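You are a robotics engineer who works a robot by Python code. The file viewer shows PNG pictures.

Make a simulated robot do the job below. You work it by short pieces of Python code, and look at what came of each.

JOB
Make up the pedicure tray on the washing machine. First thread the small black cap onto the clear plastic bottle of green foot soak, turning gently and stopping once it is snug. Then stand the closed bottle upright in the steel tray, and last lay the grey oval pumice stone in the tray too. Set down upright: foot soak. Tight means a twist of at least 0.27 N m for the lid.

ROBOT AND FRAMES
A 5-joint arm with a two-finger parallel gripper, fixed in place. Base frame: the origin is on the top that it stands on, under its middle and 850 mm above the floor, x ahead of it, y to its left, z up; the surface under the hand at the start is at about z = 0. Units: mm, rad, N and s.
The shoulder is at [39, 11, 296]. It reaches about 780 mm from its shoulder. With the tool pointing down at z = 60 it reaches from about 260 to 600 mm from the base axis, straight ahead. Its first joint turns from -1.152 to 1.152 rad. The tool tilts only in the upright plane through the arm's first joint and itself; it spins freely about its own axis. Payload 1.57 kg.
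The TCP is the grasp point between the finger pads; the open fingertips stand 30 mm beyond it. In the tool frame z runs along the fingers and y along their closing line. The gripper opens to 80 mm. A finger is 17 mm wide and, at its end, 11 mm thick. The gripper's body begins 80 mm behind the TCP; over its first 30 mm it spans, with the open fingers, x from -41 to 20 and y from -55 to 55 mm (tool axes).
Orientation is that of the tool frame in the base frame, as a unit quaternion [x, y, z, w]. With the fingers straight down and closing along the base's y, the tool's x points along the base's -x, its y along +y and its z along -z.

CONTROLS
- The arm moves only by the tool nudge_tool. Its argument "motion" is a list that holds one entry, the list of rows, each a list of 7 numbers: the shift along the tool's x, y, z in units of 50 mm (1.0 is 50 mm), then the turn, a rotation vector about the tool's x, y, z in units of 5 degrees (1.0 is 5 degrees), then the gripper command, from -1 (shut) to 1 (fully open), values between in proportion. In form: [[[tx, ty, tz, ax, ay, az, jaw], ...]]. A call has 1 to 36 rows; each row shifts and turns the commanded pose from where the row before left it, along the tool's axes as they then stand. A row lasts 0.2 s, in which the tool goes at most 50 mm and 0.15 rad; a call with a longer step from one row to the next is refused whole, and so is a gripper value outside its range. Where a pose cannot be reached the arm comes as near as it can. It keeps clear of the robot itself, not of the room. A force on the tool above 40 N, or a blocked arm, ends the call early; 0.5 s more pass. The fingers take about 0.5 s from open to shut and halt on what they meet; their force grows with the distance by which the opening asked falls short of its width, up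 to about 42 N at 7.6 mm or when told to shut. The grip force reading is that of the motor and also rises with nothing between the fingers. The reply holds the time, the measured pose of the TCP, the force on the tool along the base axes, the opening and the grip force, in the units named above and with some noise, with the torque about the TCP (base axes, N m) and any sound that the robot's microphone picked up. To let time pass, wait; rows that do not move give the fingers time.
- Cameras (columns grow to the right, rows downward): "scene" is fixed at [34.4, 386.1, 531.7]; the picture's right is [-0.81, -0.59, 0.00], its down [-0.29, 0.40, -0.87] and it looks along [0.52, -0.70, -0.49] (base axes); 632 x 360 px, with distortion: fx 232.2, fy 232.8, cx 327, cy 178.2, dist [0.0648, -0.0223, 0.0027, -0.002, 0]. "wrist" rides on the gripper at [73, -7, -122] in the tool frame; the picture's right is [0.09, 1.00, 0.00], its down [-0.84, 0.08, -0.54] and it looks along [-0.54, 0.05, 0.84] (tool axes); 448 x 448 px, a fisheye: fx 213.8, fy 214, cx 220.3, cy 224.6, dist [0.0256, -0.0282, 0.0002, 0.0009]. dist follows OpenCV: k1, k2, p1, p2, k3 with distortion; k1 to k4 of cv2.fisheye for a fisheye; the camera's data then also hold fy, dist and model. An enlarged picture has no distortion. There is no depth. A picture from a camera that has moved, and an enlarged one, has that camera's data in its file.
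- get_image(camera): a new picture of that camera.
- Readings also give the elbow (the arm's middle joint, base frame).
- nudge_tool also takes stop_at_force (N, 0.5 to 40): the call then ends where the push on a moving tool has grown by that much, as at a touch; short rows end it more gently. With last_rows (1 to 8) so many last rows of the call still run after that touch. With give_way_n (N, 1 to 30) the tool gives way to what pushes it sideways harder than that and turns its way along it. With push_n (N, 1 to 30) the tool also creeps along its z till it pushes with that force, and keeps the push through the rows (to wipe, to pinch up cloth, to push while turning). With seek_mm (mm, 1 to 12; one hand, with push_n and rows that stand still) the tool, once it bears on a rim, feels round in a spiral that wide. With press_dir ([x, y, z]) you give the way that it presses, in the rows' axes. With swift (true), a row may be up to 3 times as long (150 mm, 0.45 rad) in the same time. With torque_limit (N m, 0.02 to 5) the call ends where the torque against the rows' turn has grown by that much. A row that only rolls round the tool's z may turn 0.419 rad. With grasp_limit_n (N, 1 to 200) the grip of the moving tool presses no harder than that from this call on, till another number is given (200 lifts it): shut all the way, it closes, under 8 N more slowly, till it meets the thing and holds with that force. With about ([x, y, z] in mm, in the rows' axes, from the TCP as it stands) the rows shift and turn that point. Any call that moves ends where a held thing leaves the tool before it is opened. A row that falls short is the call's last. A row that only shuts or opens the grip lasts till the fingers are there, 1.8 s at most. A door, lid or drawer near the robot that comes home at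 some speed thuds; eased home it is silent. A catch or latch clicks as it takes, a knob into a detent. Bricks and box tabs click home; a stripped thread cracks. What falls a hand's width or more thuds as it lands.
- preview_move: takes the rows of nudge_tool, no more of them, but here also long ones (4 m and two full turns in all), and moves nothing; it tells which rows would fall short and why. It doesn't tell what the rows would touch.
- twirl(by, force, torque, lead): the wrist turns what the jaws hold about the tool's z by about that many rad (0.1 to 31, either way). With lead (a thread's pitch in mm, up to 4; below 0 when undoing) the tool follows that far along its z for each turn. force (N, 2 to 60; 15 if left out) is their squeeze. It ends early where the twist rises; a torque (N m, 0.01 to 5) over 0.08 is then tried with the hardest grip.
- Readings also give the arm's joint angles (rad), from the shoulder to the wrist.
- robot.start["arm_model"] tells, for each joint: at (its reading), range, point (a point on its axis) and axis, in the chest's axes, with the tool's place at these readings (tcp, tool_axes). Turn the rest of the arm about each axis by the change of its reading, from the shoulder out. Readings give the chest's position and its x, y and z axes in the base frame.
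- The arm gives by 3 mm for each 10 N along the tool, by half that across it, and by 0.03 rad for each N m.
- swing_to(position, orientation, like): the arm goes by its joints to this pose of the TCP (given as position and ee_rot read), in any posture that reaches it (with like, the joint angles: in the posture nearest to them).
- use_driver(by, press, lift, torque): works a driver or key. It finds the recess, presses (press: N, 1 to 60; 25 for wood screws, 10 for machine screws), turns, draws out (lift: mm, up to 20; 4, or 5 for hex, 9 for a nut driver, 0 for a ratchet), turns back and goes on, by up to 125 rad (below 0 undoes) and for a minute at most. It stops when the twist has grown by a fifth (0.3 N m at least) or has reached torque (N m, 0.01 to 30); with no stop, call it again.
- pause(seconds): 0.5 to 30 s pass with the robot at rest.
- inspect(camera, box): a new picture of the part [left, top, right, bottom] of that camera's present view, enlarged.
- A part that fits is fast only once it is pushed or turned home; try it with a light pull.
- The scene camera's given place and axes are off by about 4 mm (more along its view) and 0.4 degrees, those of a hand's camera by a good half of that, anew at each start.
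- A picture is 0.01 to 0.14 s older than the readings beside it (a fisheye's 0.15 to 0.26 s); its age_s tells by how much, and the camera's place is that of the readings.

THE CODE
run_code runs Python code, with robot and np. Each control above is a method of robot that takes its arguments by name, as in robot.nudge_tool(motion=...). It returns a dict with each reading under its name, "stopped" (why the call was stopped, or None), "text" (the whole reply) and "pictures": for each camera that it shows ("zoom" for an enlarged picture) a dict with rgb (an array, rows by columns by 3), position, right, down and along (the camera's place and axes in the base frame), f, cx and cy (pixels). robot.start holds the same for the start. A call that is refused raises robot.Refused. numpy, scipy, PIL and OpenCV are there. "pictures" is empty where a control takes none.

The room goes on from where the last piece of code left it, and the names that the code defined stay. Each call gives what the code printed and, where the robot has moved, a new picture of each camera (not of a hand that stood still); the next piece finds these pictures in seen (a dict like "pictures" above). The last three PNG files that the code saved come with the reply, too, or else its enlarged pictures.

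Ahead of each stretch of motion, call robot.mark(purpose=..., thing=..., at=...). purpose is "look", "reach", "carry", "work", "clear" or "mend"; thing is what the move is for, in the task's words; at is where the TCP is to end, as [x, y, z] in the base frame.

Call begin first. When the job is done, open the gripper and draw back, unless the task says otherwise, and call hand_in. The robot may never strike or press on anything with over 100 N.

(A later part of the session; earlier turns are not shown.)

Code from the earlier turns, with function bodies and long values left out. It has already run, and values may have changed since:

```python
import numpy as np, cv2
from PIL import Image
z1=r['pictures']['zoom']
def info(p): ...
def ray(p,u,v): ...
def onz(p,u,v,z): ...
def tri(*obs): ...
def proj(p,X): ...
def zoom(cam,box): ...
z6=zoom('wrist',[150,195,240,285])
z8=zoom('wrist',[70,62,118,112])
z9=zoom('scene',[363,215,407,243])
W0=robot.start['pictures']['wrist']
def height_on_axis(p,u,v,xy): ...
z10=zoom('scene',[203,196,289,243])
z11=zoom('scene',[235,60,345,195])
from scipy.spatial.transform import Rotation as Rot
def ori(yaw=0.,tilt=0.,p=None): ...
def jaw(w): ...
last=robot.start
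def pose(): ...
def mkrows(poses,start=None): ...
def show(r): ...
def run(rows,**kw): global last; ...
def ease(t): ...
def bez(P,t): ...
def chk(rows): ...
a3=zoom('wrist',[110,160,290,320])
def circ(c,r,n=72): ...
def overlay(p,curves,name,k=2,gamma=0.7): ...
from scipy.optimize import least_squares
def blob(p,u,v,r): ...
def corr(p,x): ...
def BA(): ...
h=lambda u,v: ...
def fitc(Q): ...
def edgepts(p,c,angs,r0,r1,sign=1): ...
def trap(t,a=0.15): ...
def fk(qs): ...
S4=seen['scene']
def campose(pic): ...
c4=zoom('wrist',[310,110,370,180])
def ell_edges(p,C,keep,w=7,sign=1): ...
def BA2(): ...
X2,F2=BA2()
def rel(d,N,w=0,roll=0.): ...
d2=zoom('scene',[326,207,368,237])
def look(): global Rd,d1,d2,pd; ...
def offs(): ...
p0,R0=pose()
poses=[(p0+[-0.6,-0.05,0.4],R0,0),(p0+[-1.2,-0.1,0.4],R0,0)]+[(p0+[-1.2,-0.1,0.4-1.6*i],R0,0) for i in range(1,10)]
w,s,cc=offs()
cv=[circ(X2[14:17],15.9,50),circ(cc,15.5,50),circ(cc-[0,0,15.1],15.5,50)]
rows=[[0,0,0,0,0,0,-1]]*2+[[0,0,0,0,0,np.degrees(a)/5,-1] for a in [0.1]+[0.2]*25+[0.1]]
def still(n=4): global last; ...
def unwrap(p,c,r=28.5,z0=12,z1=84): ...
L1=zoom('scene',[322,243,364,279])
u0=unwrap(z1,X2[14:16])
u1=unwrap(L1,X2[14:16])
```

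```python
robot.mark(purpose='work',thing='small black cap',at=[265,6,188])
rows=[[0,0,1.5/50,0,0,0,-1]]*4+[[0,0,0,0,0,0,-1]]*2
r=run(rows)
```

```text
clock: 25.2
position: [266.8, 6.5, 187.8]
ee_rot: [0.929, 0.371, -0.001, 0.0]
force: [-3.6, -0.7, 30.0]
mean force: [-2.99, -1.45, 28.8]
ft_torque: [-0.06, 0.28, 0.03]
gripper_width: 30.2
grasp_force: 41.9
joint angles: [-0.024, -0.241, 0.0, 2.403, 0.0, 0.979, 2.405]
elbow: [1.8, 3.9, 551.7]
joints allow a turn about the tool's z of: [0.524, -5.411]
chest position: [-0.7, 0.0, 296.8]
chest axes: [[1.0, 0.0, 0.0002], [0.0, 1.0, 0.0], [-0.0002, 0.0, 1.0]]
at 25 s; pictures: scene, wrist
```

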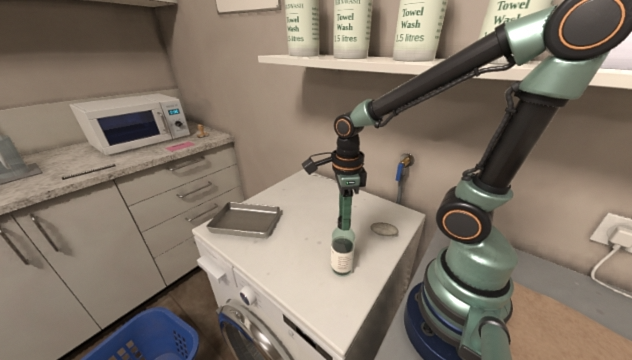

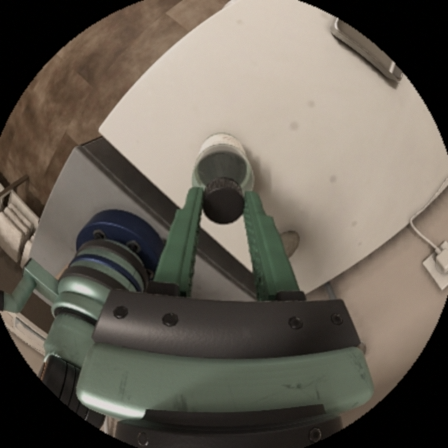

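```python
p0,R0=pose();d=R0.inv().apply([-0.9,-0.3,-2.6])/50
rows=[[*(d/2),0,0,0,-1]]*2+[[0,0,0.03/50,0,0,np.degrees(0.05)/5,-1]]*5
r=run([list(map(float,x)) for x in rows],torque_limit=0.30)
L2=zoom('scene',[322,243,364,279]);Lw2=zoom('wrist',[186,125,262,230])
u1=unwrap(L1,X2[14:16],30);u2=unwrap(L2,X2[14:16],30)
Image.fromarray(np.vstack([u1,u2])).resize((1120,1152)).save('o1.png');Image.fromarray(Lw2['rgb']).save('o2.png')
```

```text
clock: 28.2
position: [266.7, 6.5, 187.7]
ee_rot: [0.967, 0.255, 0.003, 0.001]
force: [-0.7, -0.1, 37.1]
ft_torque: [0.05, 0.22, 0.27]
gripper_width: 30.2
grasp_force: 41.7
joint angles: [-0.024, -0.246, 0.0, 2.409, 0.0, 0.974, 2.649]
elbow: [3.8, 0.1, 552.1]
joints allow a turn about the tool's z of: [0.349, -5.585]
chest position: [-0.7, 0.0, 296.8]
chest axes: [[1.0, 0.0, 0.0002], [0.0, 1.0, 0.0], [-0.0002, 0.0, 1.0]]
at 28 s; pictures: scene, wrist, o1.png, o2.png
```

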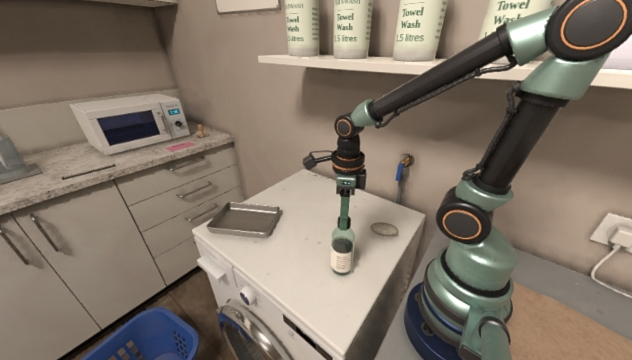

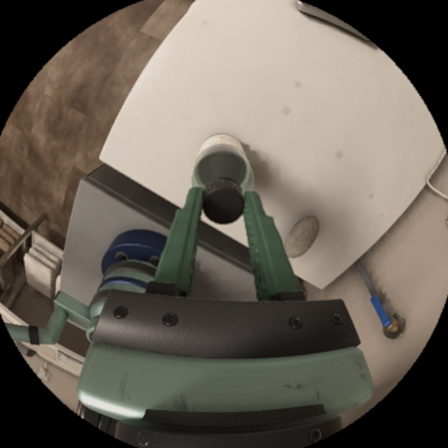

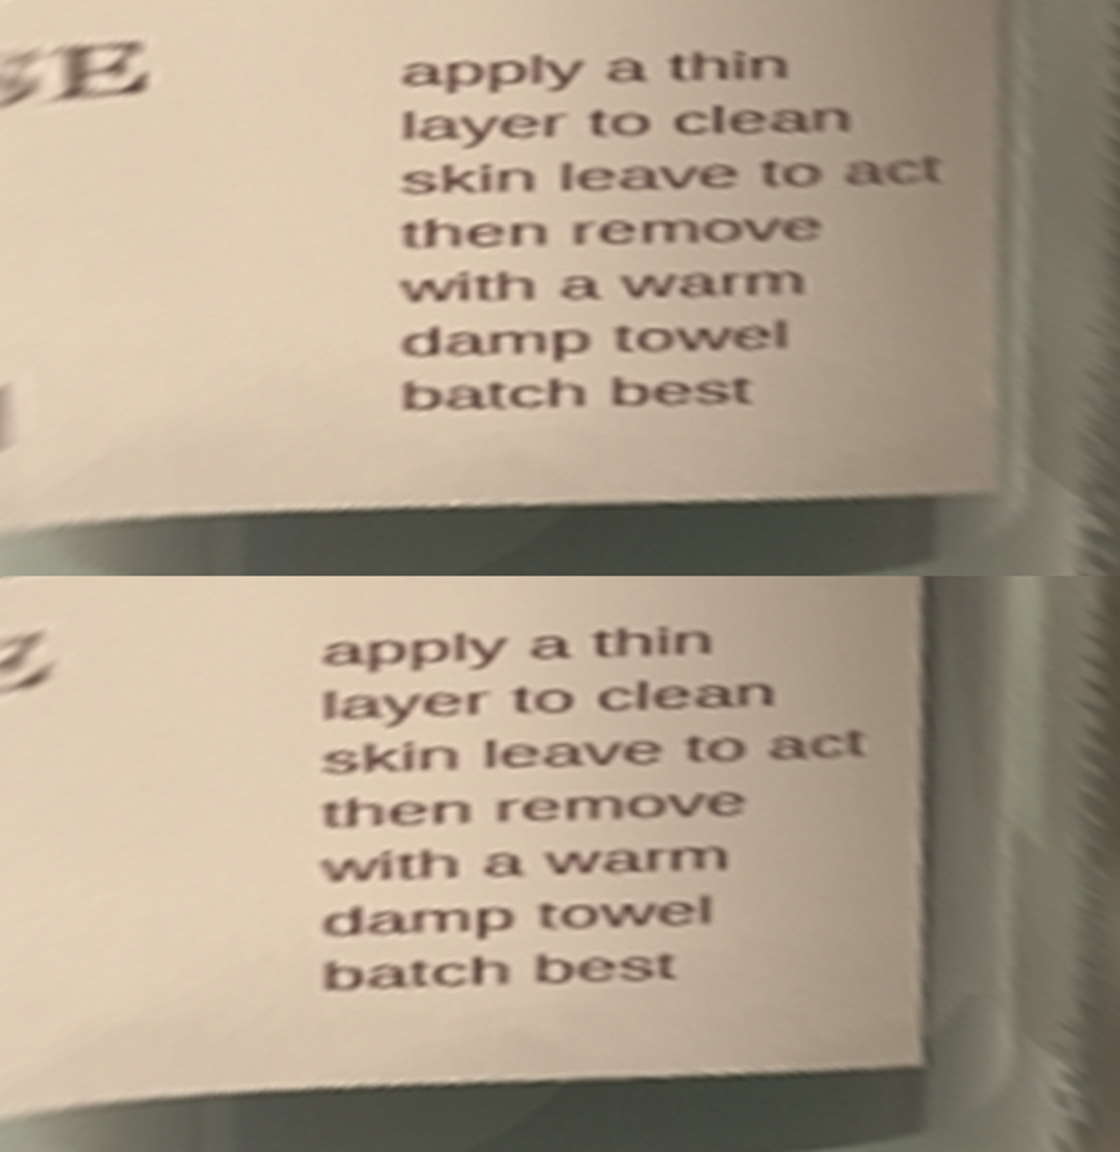

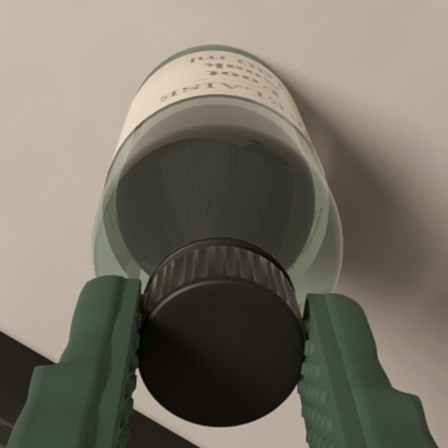

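```python
for i in range(6):
    last=robot.pause(seconds=0.5);print(last['clock'],last['ft_torque'],last['force'],last['mean force'],last['joint angles'][-1])
```

```text
28.7 [0.03, 0.23, 0.26] [-0.1, -0.5, 36.4] [-0.72, -0.39, 36.45] 2.651
29.2 [0.05, 0.28, 0.2] [-0.6, 0.2, 37.4] [-0.88, -0.34, 36.58] 2.653
29.7 [0.09, 0.25, 0.18] [-0.7, -0.4, 36.3] [-1.16, -0.01, 36.57] 2.655
30.2 [0.13, 0.27, 0.16] [-0.1, -0.3, 36.2] [-1.24, -0.21, 36.46] 2.655
30.7 [0.07, 0.2, 0.14] [-1.1, -0.3, 35.9] [-1.26, 0.05, 36.69] 2.656
31.2 [0.12, 0.23, 0.1] [-1.6, 0.8, 36.8] [-0.95, -0.28, 36.66] 2.656
at 31 s; pictures: scene, wrist
```

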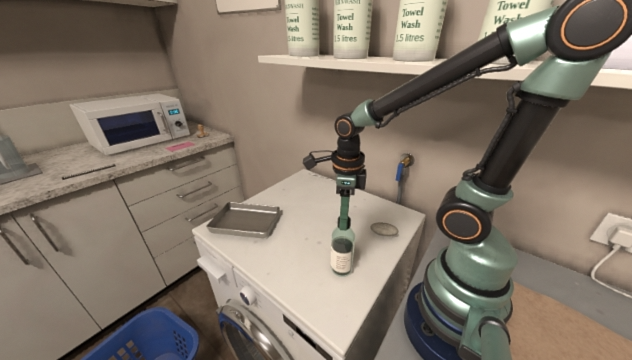

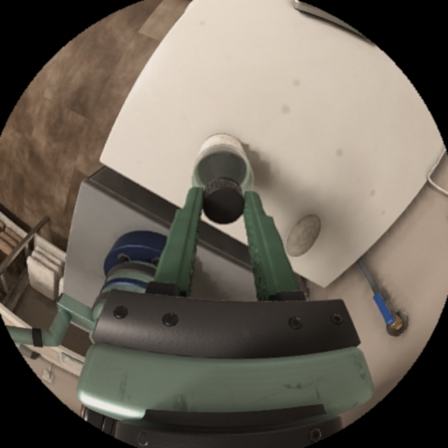

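```python
last=robot.pause(seconds=7);print(last['ft_torque'],last['mean force'])
L2=zoom('scene',[322,243,364,279]);Lw2=zoom('wrist',[186,125,262,230])
p0,R0=pose();d=R0.inv().apply([-0.1,0,-0.6])/50
rows=[[*d,0,0,0,-1]]+[[0,0,0,0,0,np.degrees(0.05)/5,-1]]*3
r=run([list(map(float,x)) for x in rows],torque_limit=0.29)
for i in range(3):
    last=robot.pause(seconds=0.5);print(last['clock'],last['ft_torque'],last['mean force'],last['joint angles'][-1])
L3=zoom('scene',[322,243,364,279]);Lw3=zoom('wrist',[186,125,262,230])
u2=unwrap(L2,X2[14:16],30);u3=unwrap(L3,X2[14:16],30)
Image.fromarray(np.vstack([u2,u3])).resize((1120,1152)).save('o1.png');Image.fromarray(np.hstack([Lw2['rgb'],Lw3['rgb']])).save('o2.png')
```

```text
[0.12, 0.22, 0.03] [-1.01, 0.14, 36.46]
clock: 39.3
position: [266.1, 6.9, 188.3]
ee_rot: [0.973, 0.232, 0.004, 0.001]
force: [0.6, -0.2, 2.4]
ft_torque: [0.02, -0.07, 0.0]
gripper_width: 30.2
grasp_force: 42.1
joint angles: [-0.024, -0.244, 0.0, 2.405, 0.0, 0.972, 2.697]
elbow: [-0.1, -0.8, 551.0]
joints allow a turn about the tool's z of: [0.175, -5.585]
chest position: [-0.7, 0.0, 296.8]
chest axes: [[1.0, 0.0, 0.0], [0.0, 1.0, 0.0], [0.0, 0.0, 1.0]]
stopped in row 4: the torque grew by the amount asked; the commanded pose is now the measured one
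39.9 [0.02, -0.08, 0.02] [0.89, -0.1, 1.1] 2.697
40.4 [-0.02, -0.08, -0.01] [0.56, -0.19, 0.92] 2.697
40.9 [0.01, -0.07, 0.0] [0.02, -0.36, 0.78] 2.697
at 41 s; pictures: scene, wrist, o1.png, o2.png
```

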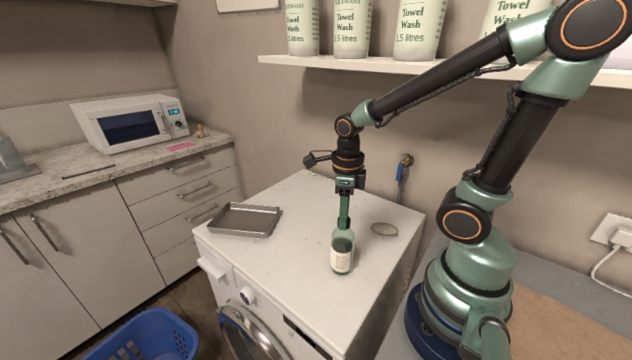

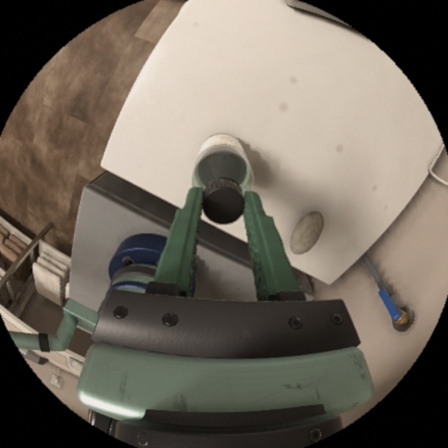

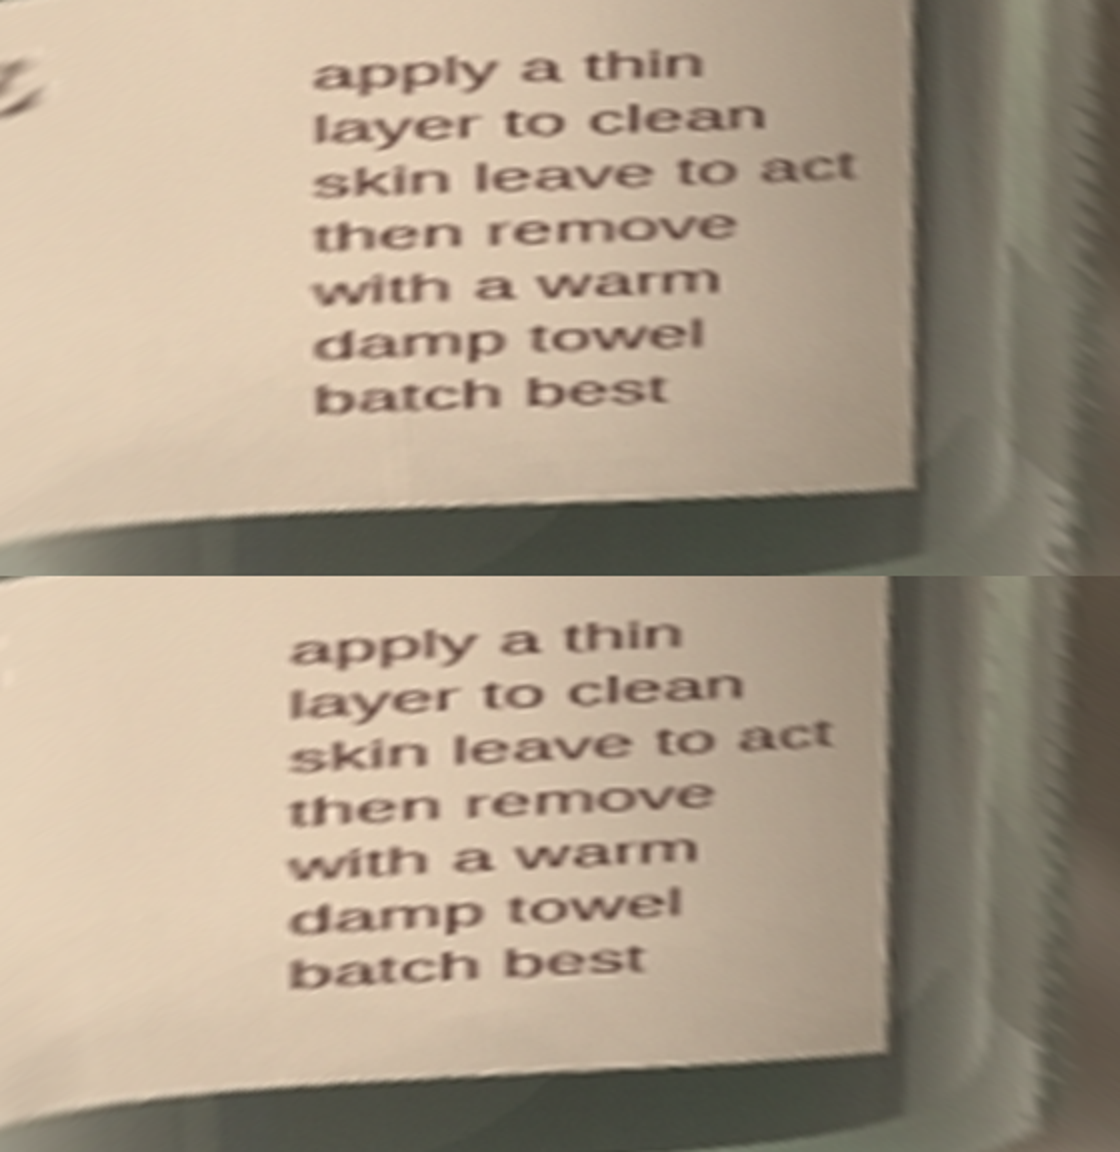

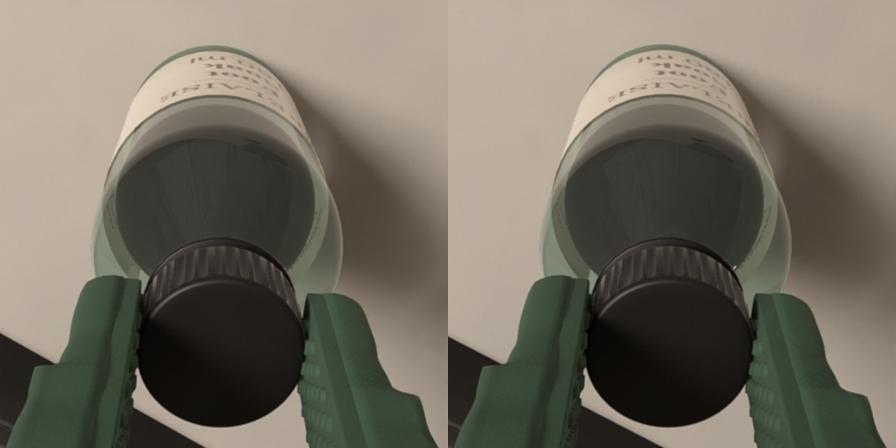

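```python
def rrect(c,ang,L,W,rc,z,n=10):
    pts=[]
    for k,(sx,sy) in enumerate(((1,1),(-1,1),(-1,-1),(1,-1))):
        for a in np.linspace(k*np.pi/2,(k+1)*np.pi/2,n): pts.append([sx*(L/2-rc)+rc*np.cos(a),sy*(W/2-rc)+rc*np.sin(a)])
    pts=np.array(pts+pts[:1]);s=np.r_[0,np.cumsum(np.linalg.norm(np.diff(pts,axis=0),axis=1))];t=np.arange(0,s[-1],3.)
    P=np.stack([np.interp(t,s,pts[:,0]),np.interp(t,s,pts[:,1])],1)
    M=np.array([[np.cos(ang),-np.sin(ang)],[np.sin(ang),np.cos(ang)]]);P=P@M.T+np.array(c)
    return np.c_[P,np.full(len(P),z)]
def sdrr(P,c,ang,L,W,rc):
    M=np.array([[np.cos(ang),-np.sin(ang)],[np.sin(ang),np.cos(ang)]]);q=np.abs((np.atleast_2d(P)[:,:2]-c)@M)-[L/2-rc,W/2-rc]
    return np.linalg.norm(np.maximum(q,0),axis=1)+np.minimum(q.max(1),0)-rc
tob=[(corr(z6,X2),[(60,227),(120,308),(180,392),(203,411),(250,399),(320,379),(385,360),(402,343)]),
     (corr(z10,X2),[(200,47),(300,56),(420,68),(540,81),(561,92),(170,58),(100,135),(40,202),(24,225),(150,251),(300,268),(430,282)]),
     (corr(a3,X2),[(62,246),(72,275),(80,231),(240,166),(280,156),(312,172),(350,262),(390,355)])]
def rs(x): return np.concatenate([sdrr(np.array([onz(p,u,v,x[6]) for u,v in pts]),x[:2],x[2],x[3],x[4],x[5]) for p,pts in tob])
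s=least_squares(rs,[630,45,.47,203,138,14,30],loss='soft_l1');TR=s.x;print(TR.round(2),s.fun.round(1))
cv=[rrect(TR[:2],*TR[2:]),rrect(TR[:2],TR[2],TR[3]-24,TR[4]-24,6,3.5)]
for i,(p,_) in enumerate(tob): overlay(p,cv,f'o{i+1}.png')
```

```text
[6.3119e+02 4.5420e+01 4.9000e-01 2.0120e+02 1.4070e+02 1.4590e+01
 2.9400e+01] [-1.7 -1.8 -0.8  1.1  0.4  1.6  2.4 -0.   0.2  0.6  0.6 -0.2 -0.2 -1.5
 -1.5 -1.5 -0.4  0.9  0.7  0.1  0.3  5.8 -1.4  1.6 -0.   0.7 -0.9 -2.7]
at 41 s; pictures: o1.png, o2.png, o3.png
```

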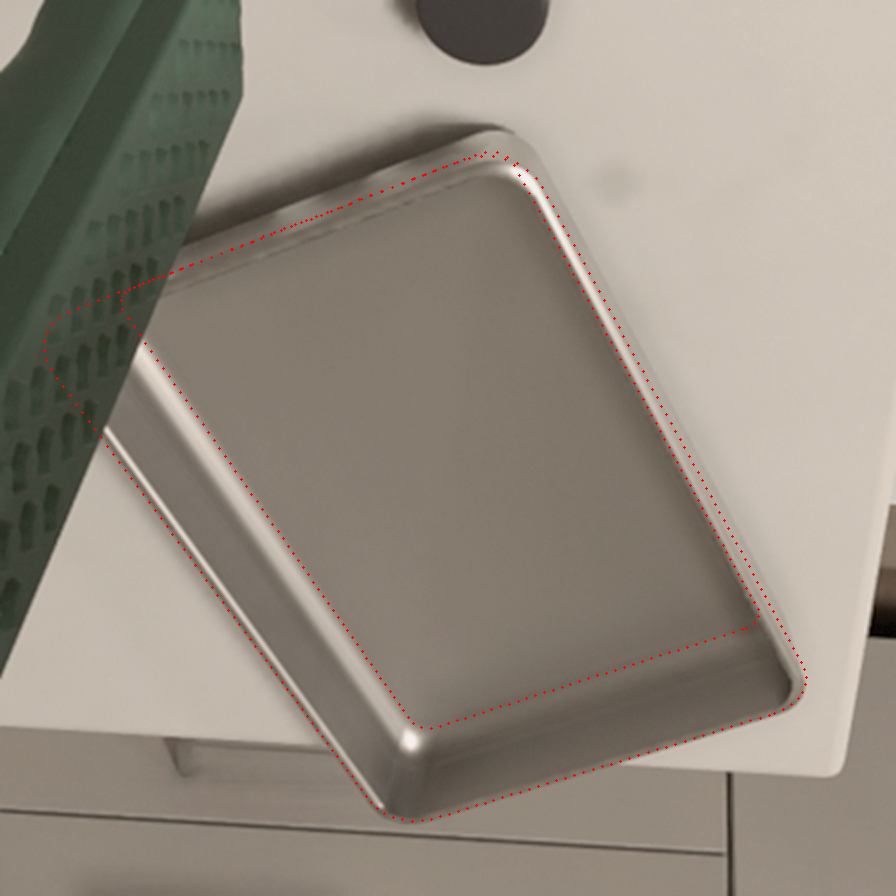

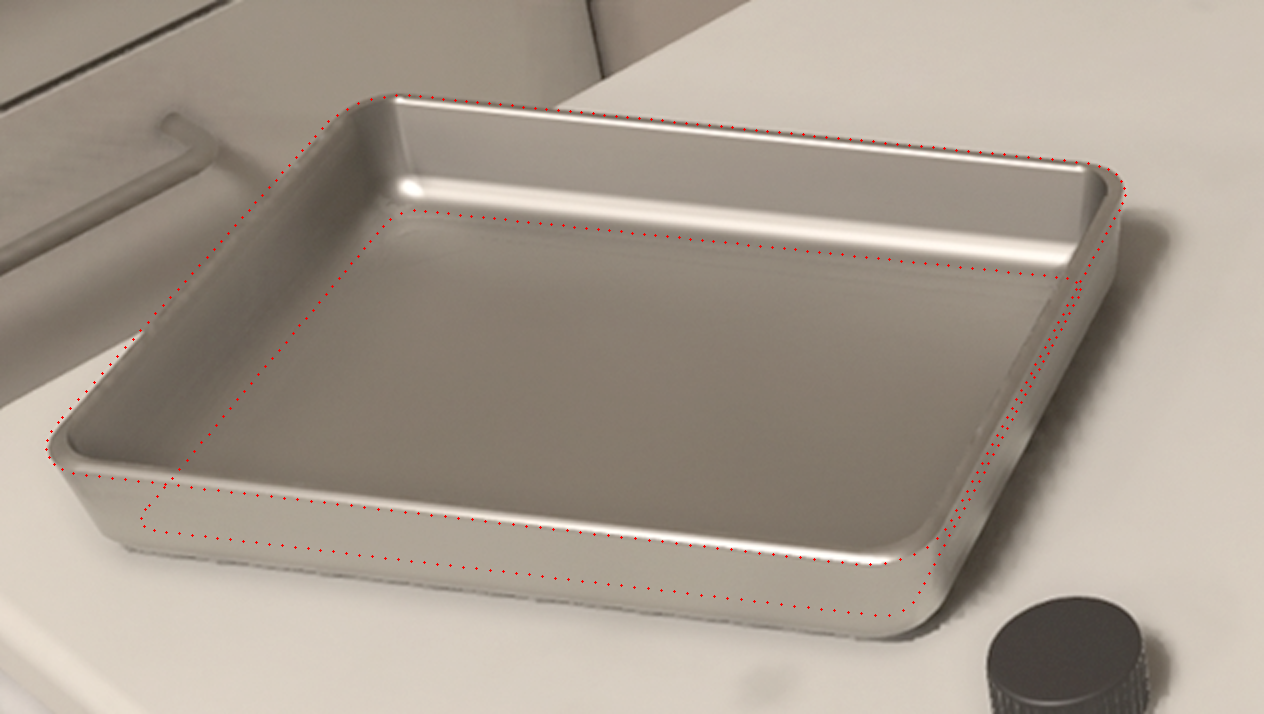

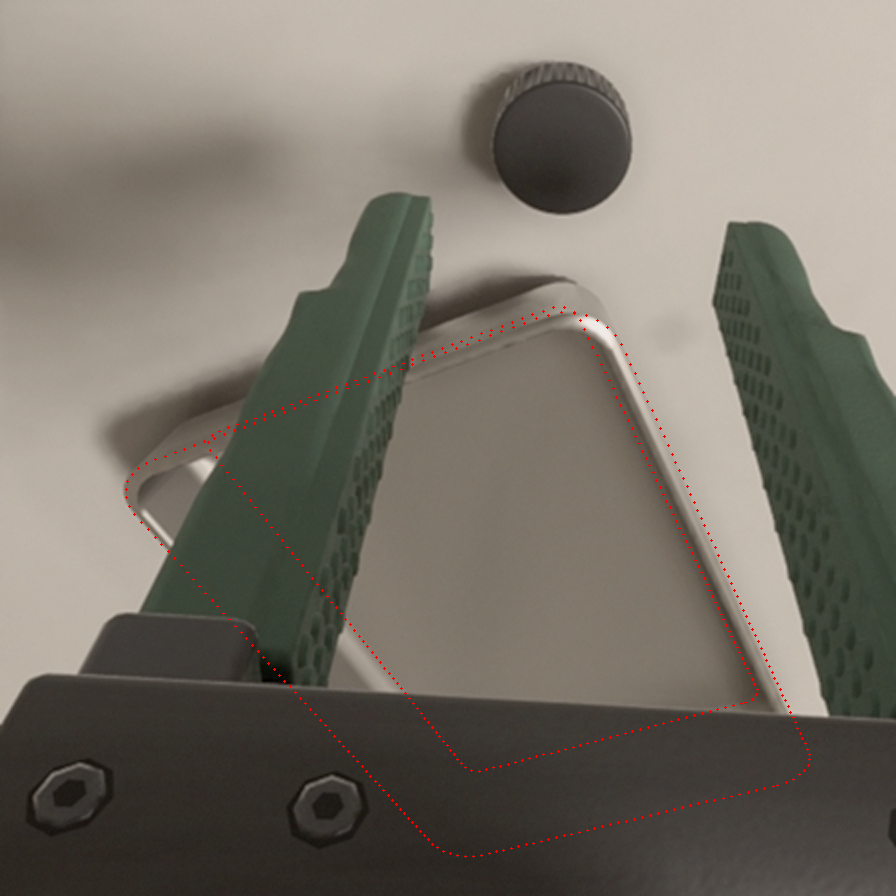

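```python
e1=zoom('wrist',[275,200,340,265])
def ellpts(x):
    th,ph=np.meshgrid(np.linspace(0,2*np.pi,90),np.linspace(-np.pi/2,np.pi/2,45))
    P=np.stack([x[3]*np.cos(ph)*np.cos(th),x[4]*np.cos(ph)*np.sin(th),x[5]*np.sin(ph)],-1).reshape(-1,3)
    return Rot.from_euler('z',x[2]).apply(P)+[x[0],x[1],x[6]]
def hull(p,x): 
    U=proj(p,ellpts(x)).astype(np.float32);return cv2.convexHull(U,returnPoints=False)[:,0],U
x0=np.array([235,-192,0.38,45,28,14,15])
def ell_res(p,u,v,x):
    o,d=ray(p,u,v);Ri=Rot.from_euler('z',-x[2]);o=Ri.apply(o-[x[0],x[1],x[6]])/x[3:6];d=Ri.apply(d)/x[3:6];d/=np.linalg.norm(d)
    w=o-d*(o@d);n=np.linalg.norm(w);return (n-1)/np.linalg.norm(w/n/x[3:6])
sob=[(corr(z8,X2),[(190,139),(172,158),(169,195),(180,245),(205,295),(240,345),(280,382),(315,394),(335,378),(339,330),(322,275),(290,218),(250,172),(215,146)]),(corr(z9,X2),[(129,152),(145,119),(190,101),(240,95),(300,101),(370,113),(430,137),(470,170),(486,208),(465,240),(420,262),(360,271),(290,266),(230,249),(175,217),(140,184)])]
for p in (c4,e1):
    q=corr(p,X2);i,U=hull(q,x0);sob.append((q,ell_edges(q,ellpts(x0)[i][::3],lambda a:True,w=22)))
s=least_squares(lambda x:np.array([ell_res(p,u,v,x) for p,pts in sob for u,v in pts]),x0,loss='soft_l1');ST=s.x;print(ST.round(2),np.abs(s.fun).mean())
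for k,(p,_) in enumerate(sob[1:]):
    i,U=hull(p,ST);overlay(p,[ellpts(ST)[i]],f'o{k+1}.png')
p0,R0=pose()
for z in (190,225,235,245):
    for x in (575,580,585,590):
        print(x,z,robot.preview_move(motion=[mkrows([([x,0,z],ori(-2.67),0)])])['text'][:110].replace('\n',' '))
```

```text
[ 234.27 -194.54    0.34   45.34   27.76   13.42   14.98] 1.3856447559629168
575 190 every row is in reach
580 190 every row is in reach
585 190 every row is in reach
590 190 every row is in reach
575 225 every row is in reach
580 225 every row is in reach
585 225 every row is in reach
590 225 would fall short: row 1 (row 1: the arm is stretched; short by 7.0 mm and 0.0 rad; no clear posture reaches th
575 235 every row is in reach
580 235 every row is in reach
585 235 would fall short: row 1 (row 1: the arm is stretched; short by 5.0 mm and 0.0 rad; no clear posture reaches th
590 235 would fall short: row 1 (row 1: the arm is stretched; short by 10.0 mm and 0.0 rad; no clear posture reaches t
575 245 every row is in reach
580 245 would fall short: row 1 (row 1: the arm is stretched; short by 4.0 mm and 0.0 rad; no clear posture reaches th
585 245 would fall short: row 1 (row 1: the arm is stretched; short by 8.0 mm and 0.0 rad; no clear posture reaches th
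590 245 would fall short: row 1 (row 1: the arm is stretched; short by 13.0 mm and 0.0 rad; no clear posture reaches t
at 41 s; pictures: scene, wrist, o1.png, o2.png, o3.png
```

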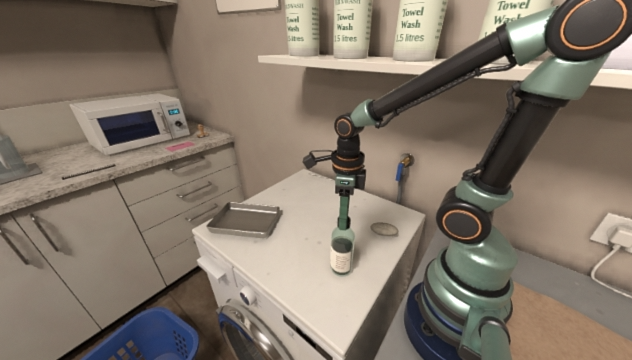

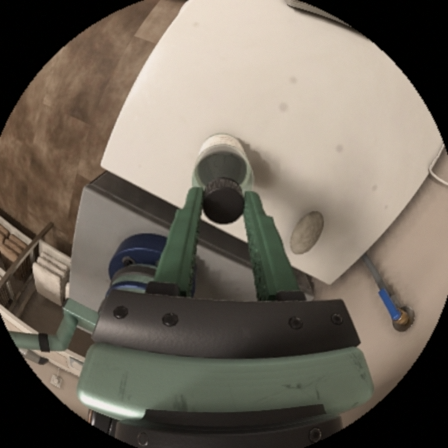

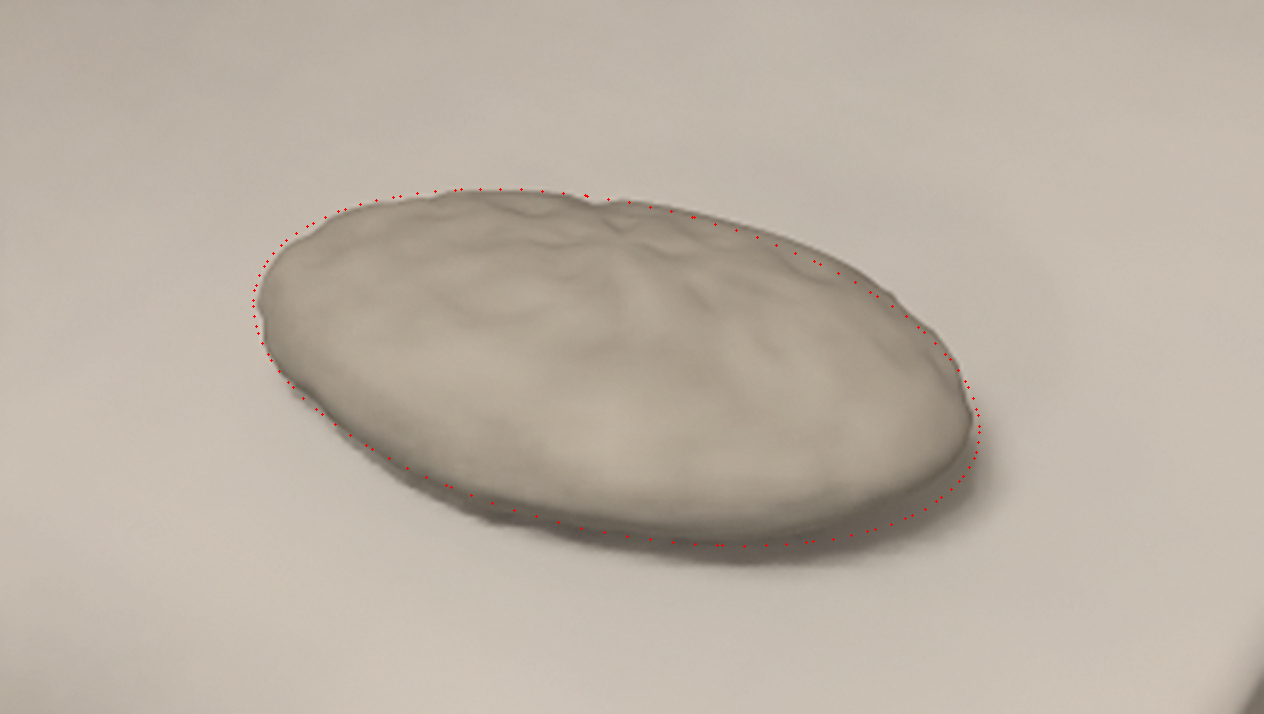

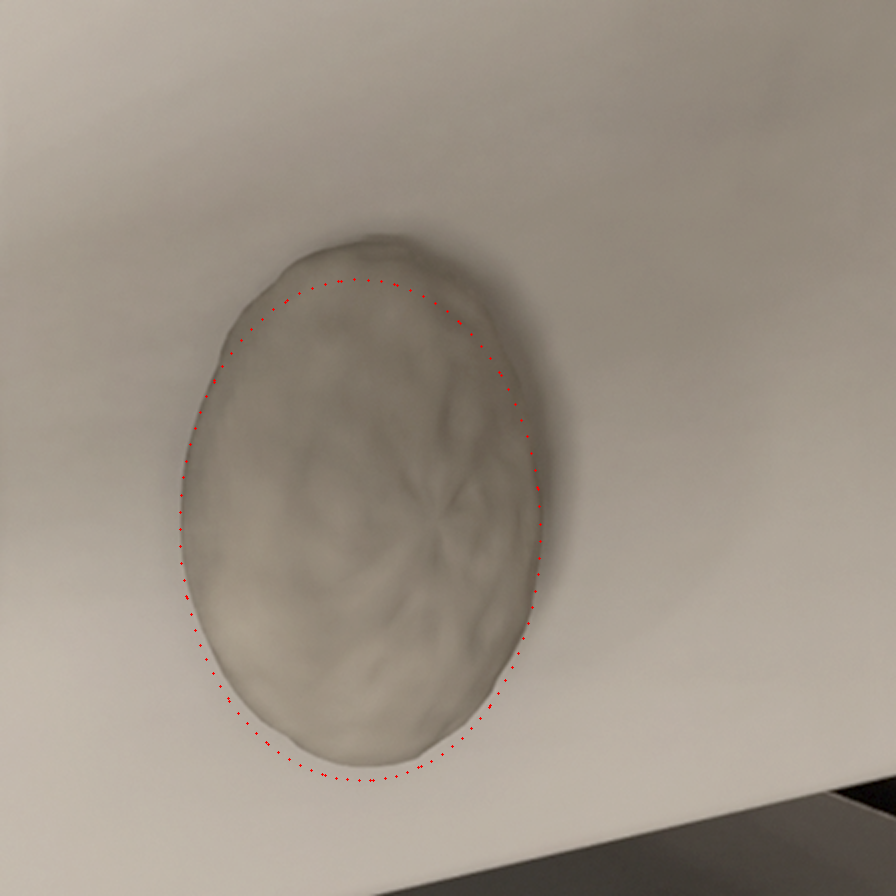

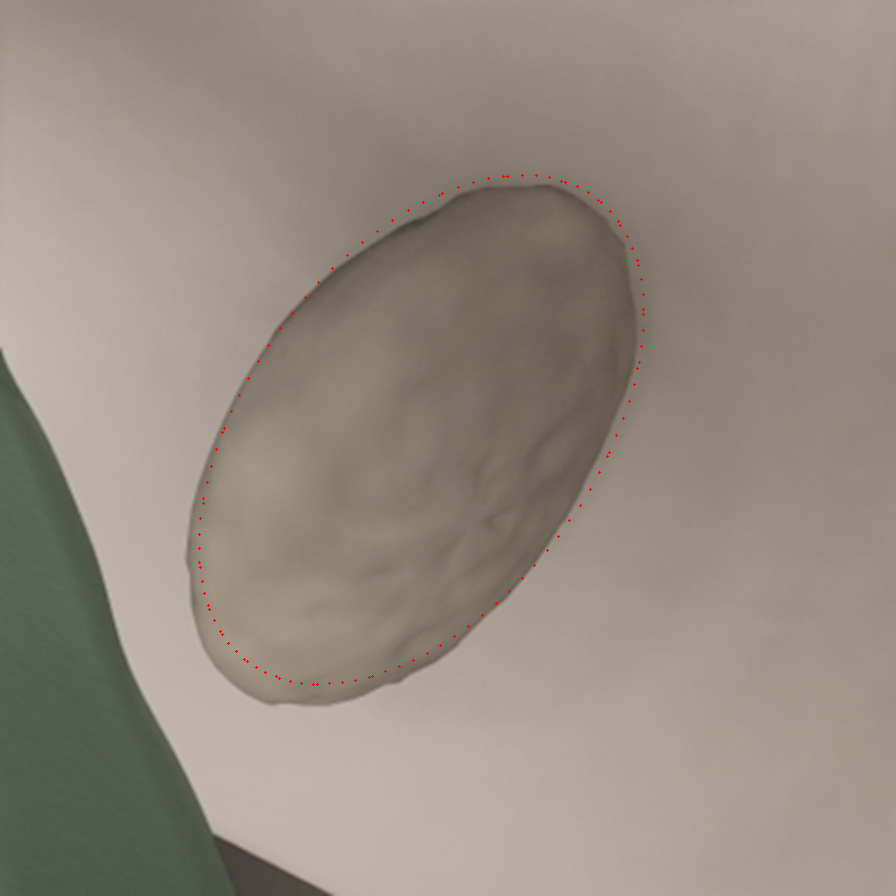

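```python
def boxpts(x,y,z,s=5):
    g=[np.linspace(a,b,max(2,int(abs(b-a)/s)+1)) for a,b in (x,y,z)]
    P=np.stack(np.meshgrid(*g),-1).reshape(-1,3)
    n=sum(np.isclose(P[:,i],g[i][0])|np.isclose(P[:,i],g[i][-1]) for i in range(3)) if False else np.sum([np.isclose(P[:,i],g[i][0])|np.isclose(P[:,i],g[i][-1]) for i in range(3)],0)
    return P[n>=1],P[n>=2]
def hand(w):
    B=[boxpts((-8.5,8.5),(s*w/2,s*(w/2+12)),(0,30)) for s in(1,-1)]+[boxpts((-9,9),(s*w/2,s*(w/2+16)),(-80,0)) for s in(1,-1)]
    B+=[boxpts((-41,20),(-55,55),(-110,-80)),boxpts((-41,22),(-48,48),(-122,-100)),boxpts((60,104),(-26,14),(-158,-114))]
    cyl=[circ([0,0,z],rr,50) for z,rr in((-122,40),(-135,40),(-145,43),(-160,43),(-175,34),(-190,34))]
    return np.vstack([b[0] for b in B]+cyl),np.vstack([b[1] for b in B]+cyl)
pp,RR=campose(W0);overlay(corr(z11,X2),[pp+RR.apply(hand(80)[1])],'o1.png')
def dbottle(P,c):
    r=np.hypot(P[:,0]-c[0],P[:,1]-c[1]);z=P[:,2]
    zz=np.arange(3,173,3.);rr=np.interp(zz,[0,124,135,151,173],[30,30,26,16,16])
    return np.min(np.hypot(np.maximum(r[:,None]-rr,0),z[:,None]-zz))
def uv(u,v): return TR[:2]+u*np.array([np.cos(TR[2]),np.sin(TR[2])])+v*np.array([-np.sin(TR[2]),np.cos(TR[2])])
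def wristdist(p,R):
    w=p+R.apply([0,0,-215]);return np.hypot(np.hypot(w[0]+.7,w[1])-40,w[2]-296.8)
H=hand(64)[0];Hf=H[H[:,2]>-10]
def evalplace(u,v,roll,tilt,bc):
    c=np.r_[uv(u,v),18];az=np.arctan2(c[1],c[0]);R=ori(az+roll,tilt,c);p=c-R.apply([0,0,24])
    P=p+R.apply(H);xa=R.apply([1,0,0]);hd=np.arctan2(xa[1],xa[0])-TR[2]
    eu=np.hypot(46*np.cos(hd),28*np.sin(hd));ev=np.hypot(46*np.sin(hd),28*np.cos(hd))
    Pf=p+R.apply(Hf)
    return dbottle(P,bc),min(93-eu-abs(u),63-ev-abs(v)),-sdrr(Pf,TR[:2],*TR[2:6]).max()-6,wristdist(p,R)
for bc in (uv(-53,-22),uv(-54,-8)):
  print('bottle',bc.round())
  for roll in (-118,-135,-150,-100,-90):
    best=[]
    for u in range(10,60,5):
      for v in range(0,32,4):
        c=np.r_[uv(u,v),18]
        for t in range(10,35):
            R=ori(0,np.radians(t),c)
            if wristdist(c-R.apply([0,0,24]),R)<557: break
        e=evalplace(u,v,np.radians(roll),np.radians(t),bc)
        if e[1]>5 and e[2]>5: best.append((round(e[0],1),u,v,t,np.round(e[1:],1).tolist()))
    print(roll,sorted(best)[::-1][:2])
```

```text
bottle [595.   1.]
-118 [(np.float64(8.0), 45, 12, 19, [9.0, 7.3, 555.1]), (np.float64(5.7), 45, 8, 19, [8.9, 11.2, 556.6])]
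-135 [(np.float64(1.8), 40, 8, 18, [9.6, 5.8, 555.8]), (np.float64(0.1), 40, 4, 19, [9.5, 9.6, 553.5])]
-150 [(np.float64(0.1), 25, 0, 15, [22.3, 12.9, 556.7]), (np.float64(0.0), 40, 4, 19, [7.4, 8.3, 553.5])]
-100 [(np.float64(2.6), 45, 12, 19, [9.0, 8.1, 555.1]), (np.float64(2.0), 35, 16, 16, [5.0, 13.4, 555.9])]
-90 [(np.float64(0.0), 45, 12, 19, [7.0, 6.0, 555.1]), (np.float64(0.0), 45, 8, 19, [11.0, 6.0, 556.6])]
bottle [587.  13.]
-118 [(np.float64(0.1), 45, 12, 19, [9.0, 7.3, 555.1]), (np.float64(0.1), 30, 12, 15, [14.2, 7.5, 556.7])]
-135 [(np.float64(0.0), 40, 8, 18, [9.6, 5.8, 555.8]), (np.float64(0.0), 40, 4, 19, [9.5, 9.6, 553.5])]
-150 [(np.float64(0.0), 40, 4, 19, [7.4, 8.3, 553.5]), (np.float64(0.0), 40, 0, 19, [7.3, 12.3, 555.0])]
-100 [(np.float64(0.0), 45, 12, 19, [9.0, 8.1, 555.1]), (np.float64(0.0), 45, 8, 19, [13.1, 8.2, 556.6])]
-90 [(np.float64(0.0), 45, 12, 19, [7.0, 6.0, 555.1]), (np.float64(0.0), 45, 8, 19, [11.0, 6.0, 556.6])]
at 41 s; pictures: o1.png
```

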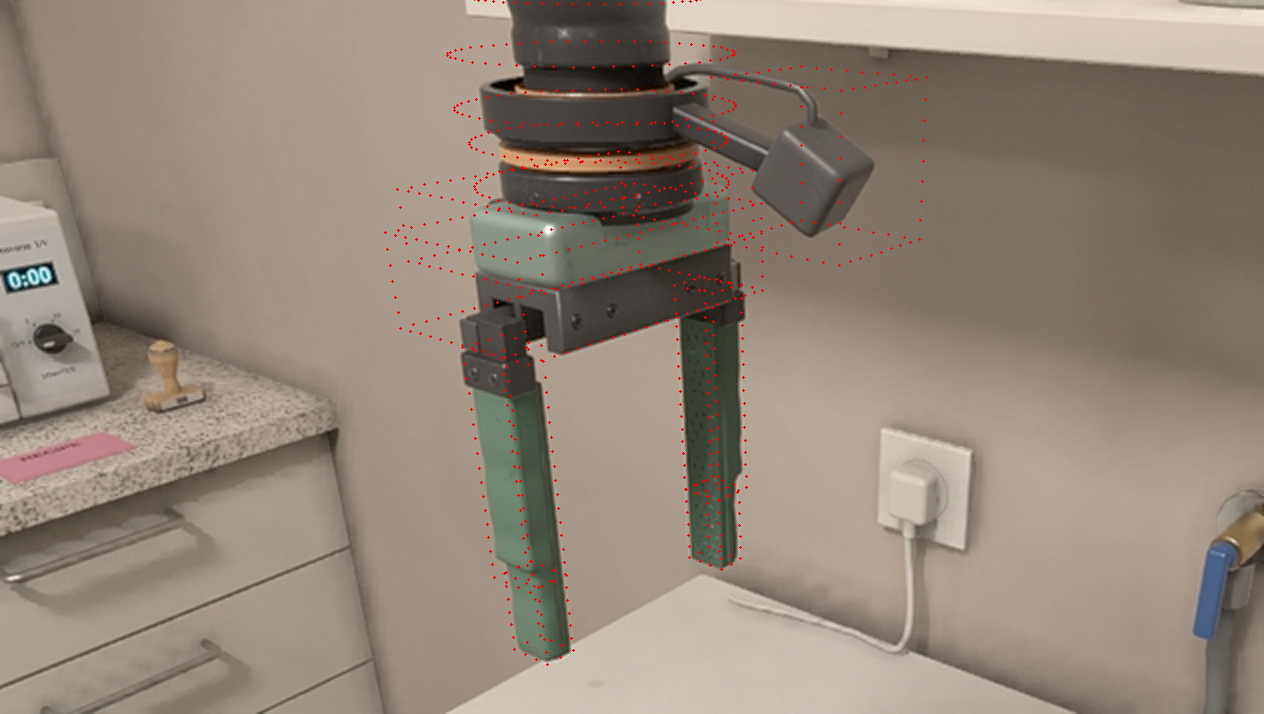

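```python
g1=zoom('scene',[295,115,385,205]);pp,RR=campose(e1)
Image.fromarray(g1['rgb']).resize((1264,714),Image.BICUBIC).save('o1.png')
g2=zoom('scene',[325,150,378,200])
overlay(corr(g2,X2),[pp+RR.apply(boxpts((-41,20),(-45,45),(-110,-80),4)[1])],'o2.png')
Image.fromarray(S4['rgb'][95:215,305:395]).resize((720,960),Image.BICUBIC).save('o3.png')
```

```text
at 41 s; pictures: o1.png, o2.png, o3.png
```

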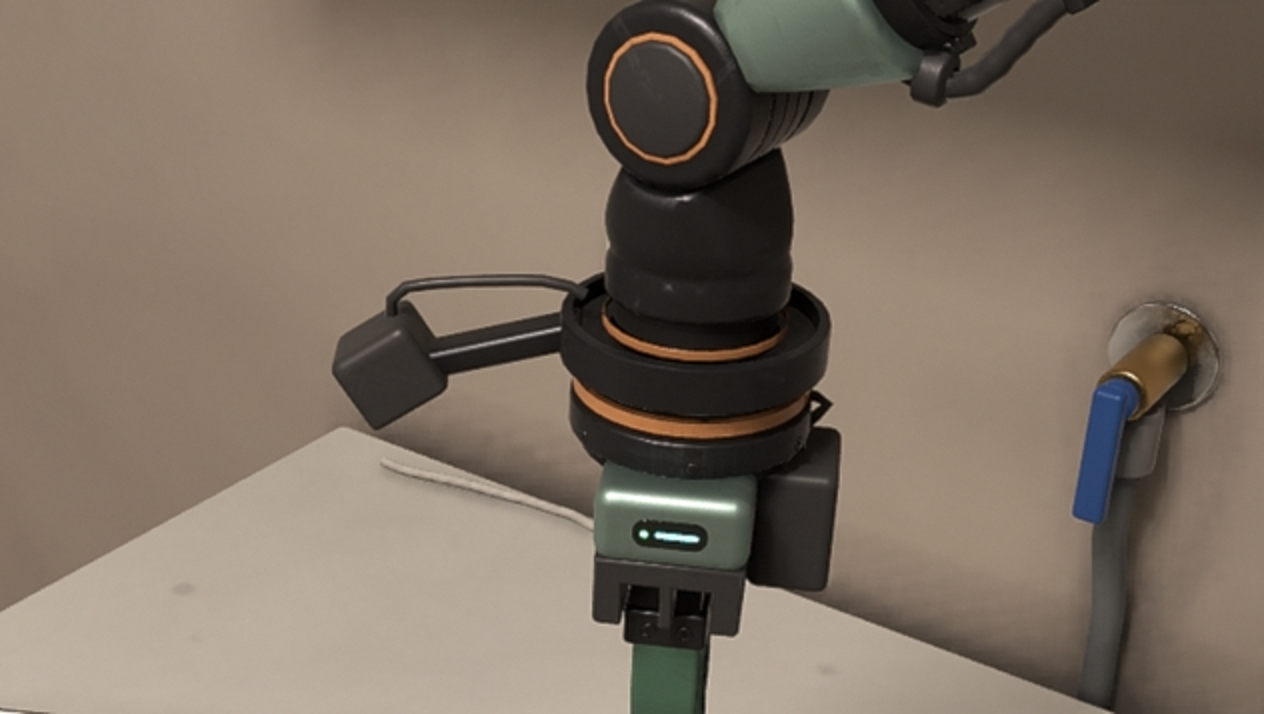

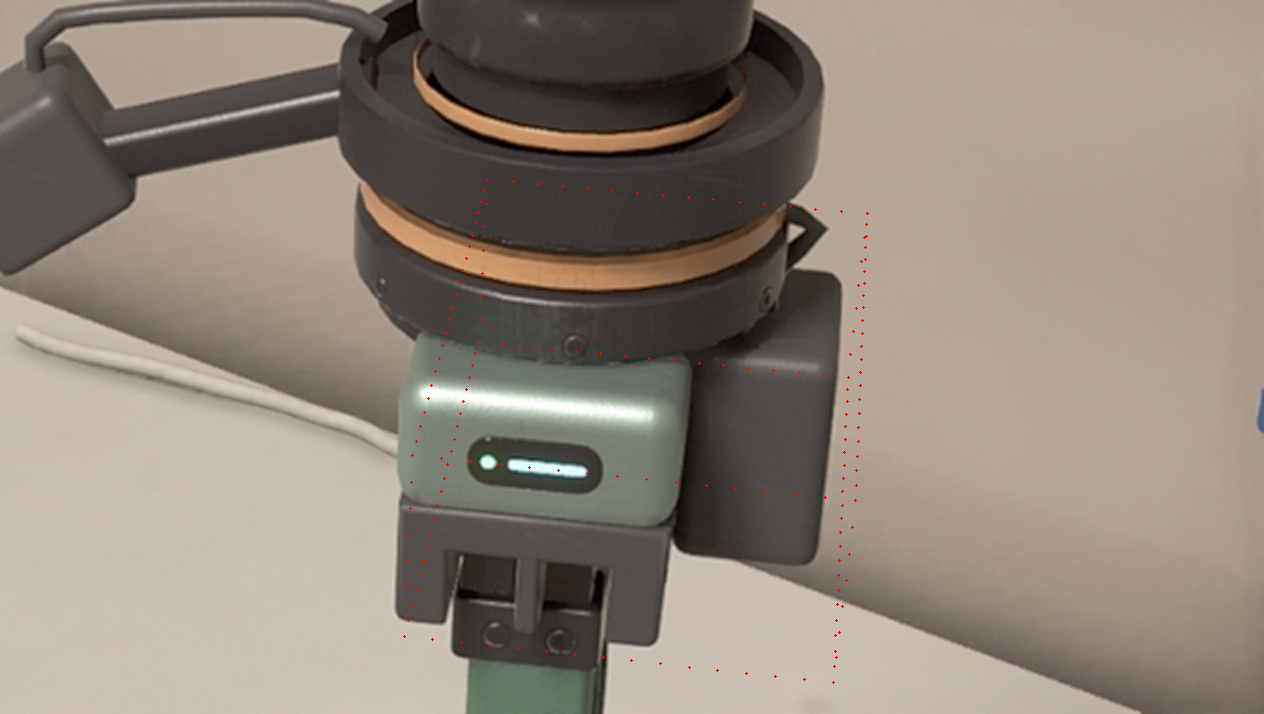

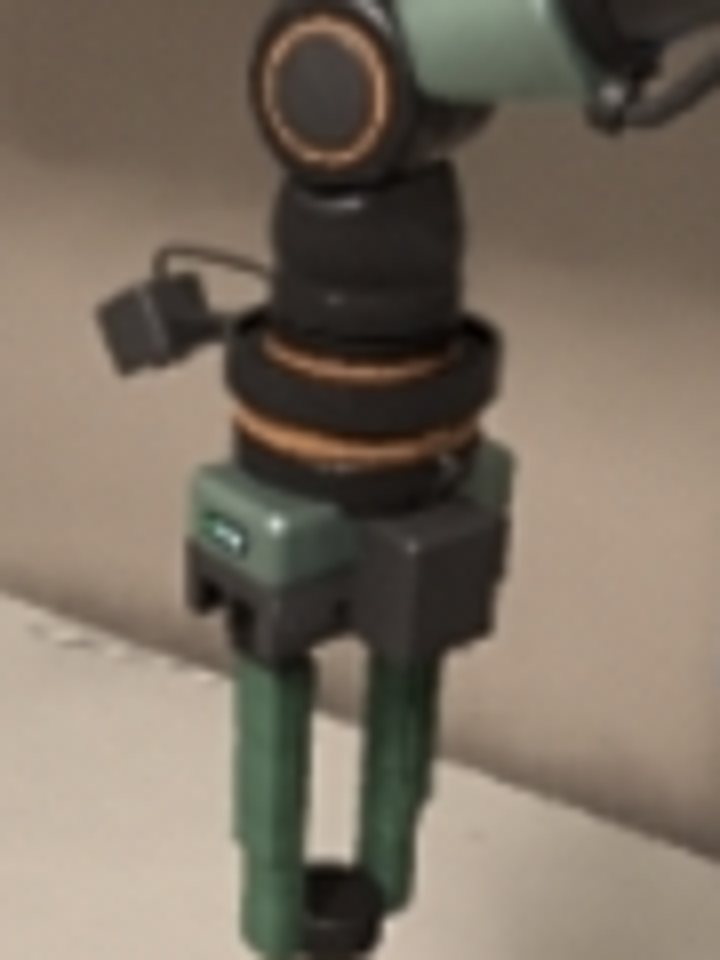

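```python
def hand(w):
    B=[boxpts((-8.5,8.5),(s*w/2,s*(w/2+12)),(0,30)) for s in(1,-1)]+[boxpts((-10,10),(s*w/2,s*(w/2+16)),(-85,0)) for s in(1,-1)]
    B+=[boxpts((-20,20),(-48,48),(-120,-80)),boxpts((-41,-18),(-22,22),(-120,-80)),boxpts((62,98),(-23,9),(-152,-116)),boxpts((30,70),(-11,2),(-148,-132))]
    cyl=[circ([0,0,z],rr,50) for z,rr in((-120,33),(-130,33),(-138,36),(-150,36),(-165,27),(-190,27))]
    return np.vstack([b[0] for b in B]+cyl),np.vstack([b[1] for b in B]+cyl)
H=hand(66)[0];Hf=H[H[:,2]>-5]
overlay(corr(g1,X2),[pp+RR.apply(hand(30)[1])],'o1.png')
for bc in (uv(-53,-22),):
  print('bottle',bc.round())
  for roll in (-180,-150,-118,-90,-60,-30,-15,0,10,22,35,120,150):
    best=[]
    for u in range(10,60,5):
      for v in range(0,32,4):
        c=np.r_[uv(u,v),18]
        for t in range(10,35):
            R=ori(0,np.radians(t),c)
            if wristdist(c-R.apply([0,0,24]),R)<557: break
        e=evalplace(u,v,np.radians(roll),np.radians(t),bc)
        if e[1]>5 and e[2]>5: best.append((float(round(e[0],1)),u,v,t,np.round(e[1:],1).tolist()))
    print(roll,sorted(best)[::-1][:3])
```

```text
bottle [595.   1.]
-180 [(0.1, 40, 4, 19, [9.1, 8.5, 553.5]), (0.1, 40, 0, 19, [9.2, 12.5, 555.0]), (0.1, 20, 8, 13, [23.7, 5.3, 556.9])]
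-150 [(0.1, 35, 0, 18, [12.3, 11.9, 554.2]), (0.1, 30, 4, 16, [17.3, 8.2, 555.8]), (0.1, 25, 4, 15, [22.3, 8.3, 555.1])]
-118 [(8.0, 45, 12, 19, [9.0, 6.5, 555.1]), (5.7, 45, 8, 19, [8.9, 10.4, 556.6]), (5.3, 40, 12, 18, [13.9, 6.5, 554.3])]
-90 [(2.8, 45, 12, 19, [7.0, 5.1, 555.1]), (0.9, 45, 8, 19, [11.0, 5.1, 556.6]), (0.7, 40, 12, 18, [7.0, 10.0, 554.3])]
-60 [(0.1, 40, 12, 18, [5.2, 9.1, 554.3]), (0.1, 40, 8, 18, [9.2, 9.1, 555.8]), (0.1, 35, 12, 17, [5.2, 14.0, 553.5])]
-30 [(3.5, 45, 16, 19, [6.7, 6.7, 553.7]), (2.1, 40, 16, 17, [6.7, 7.1, 556.7]), (1.2, 45, 12, 19, [10.6, 8.8, 555.1])]
-15 [(0.1, 45, 4, 20, [7.9, 12.1, 554.3]), (0.0, 45, 8, 19, [7.7, 8.2, 556.6]), (0.0, 45, 0, 20, [8.0, 14.7, 555.8])]
0 [(0.1, 40, 4, 19, [9.1, 8.5, 553.5]), (0.1, 40, 0, 19, [9.2, 12.5, 555.0]), (0.1, 20, 8, 13, [23.7, 5.3, 556.9])]
10 [(0.5, 40, 4, 19, [7.6, 7.8, 553.5]), (0.5, 40, 0, 19, [7.6, 11.7, 555.0]), (0.1, 35, 0, 18, [12.7, 11.8, 554.2])]
22 [(1.8, 25, 8, 15, [22.0, 5.2, 553.6]), (1.4, 25, 4, 15, [22.0, 9.2, 555.1]), (1.3, 30, 8, 16, [17.0, 5.0, 554.3])]
35 [(1.0, 15, 4, 13, [29.9, 8.4, 553.8]), (0.6, 15, 0, 13, [32.7, 12.4, 555.4]), (0.2, 25, 4, 15, [22.8, 8.2, 555.1])]
120 [(0.1, 40, 12, 18, [5.2, 9.1, 554.3]), (0.1, 40, 8, 18, [9.2, 9.1, 555.8]), (0.1, 35, 12, 17, [5.2, 14.0, 553.5])]
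150 [(3.5, 45, 16, 19, [6.7, 6.7, 553.7]), (2.1, 40, 16, 17, [6.7, 7.1, 556.7]), (1.2, 45, 12, 19, [10.6, 8.8, 555.1])]
at 41 s; pictures: o1.png
```

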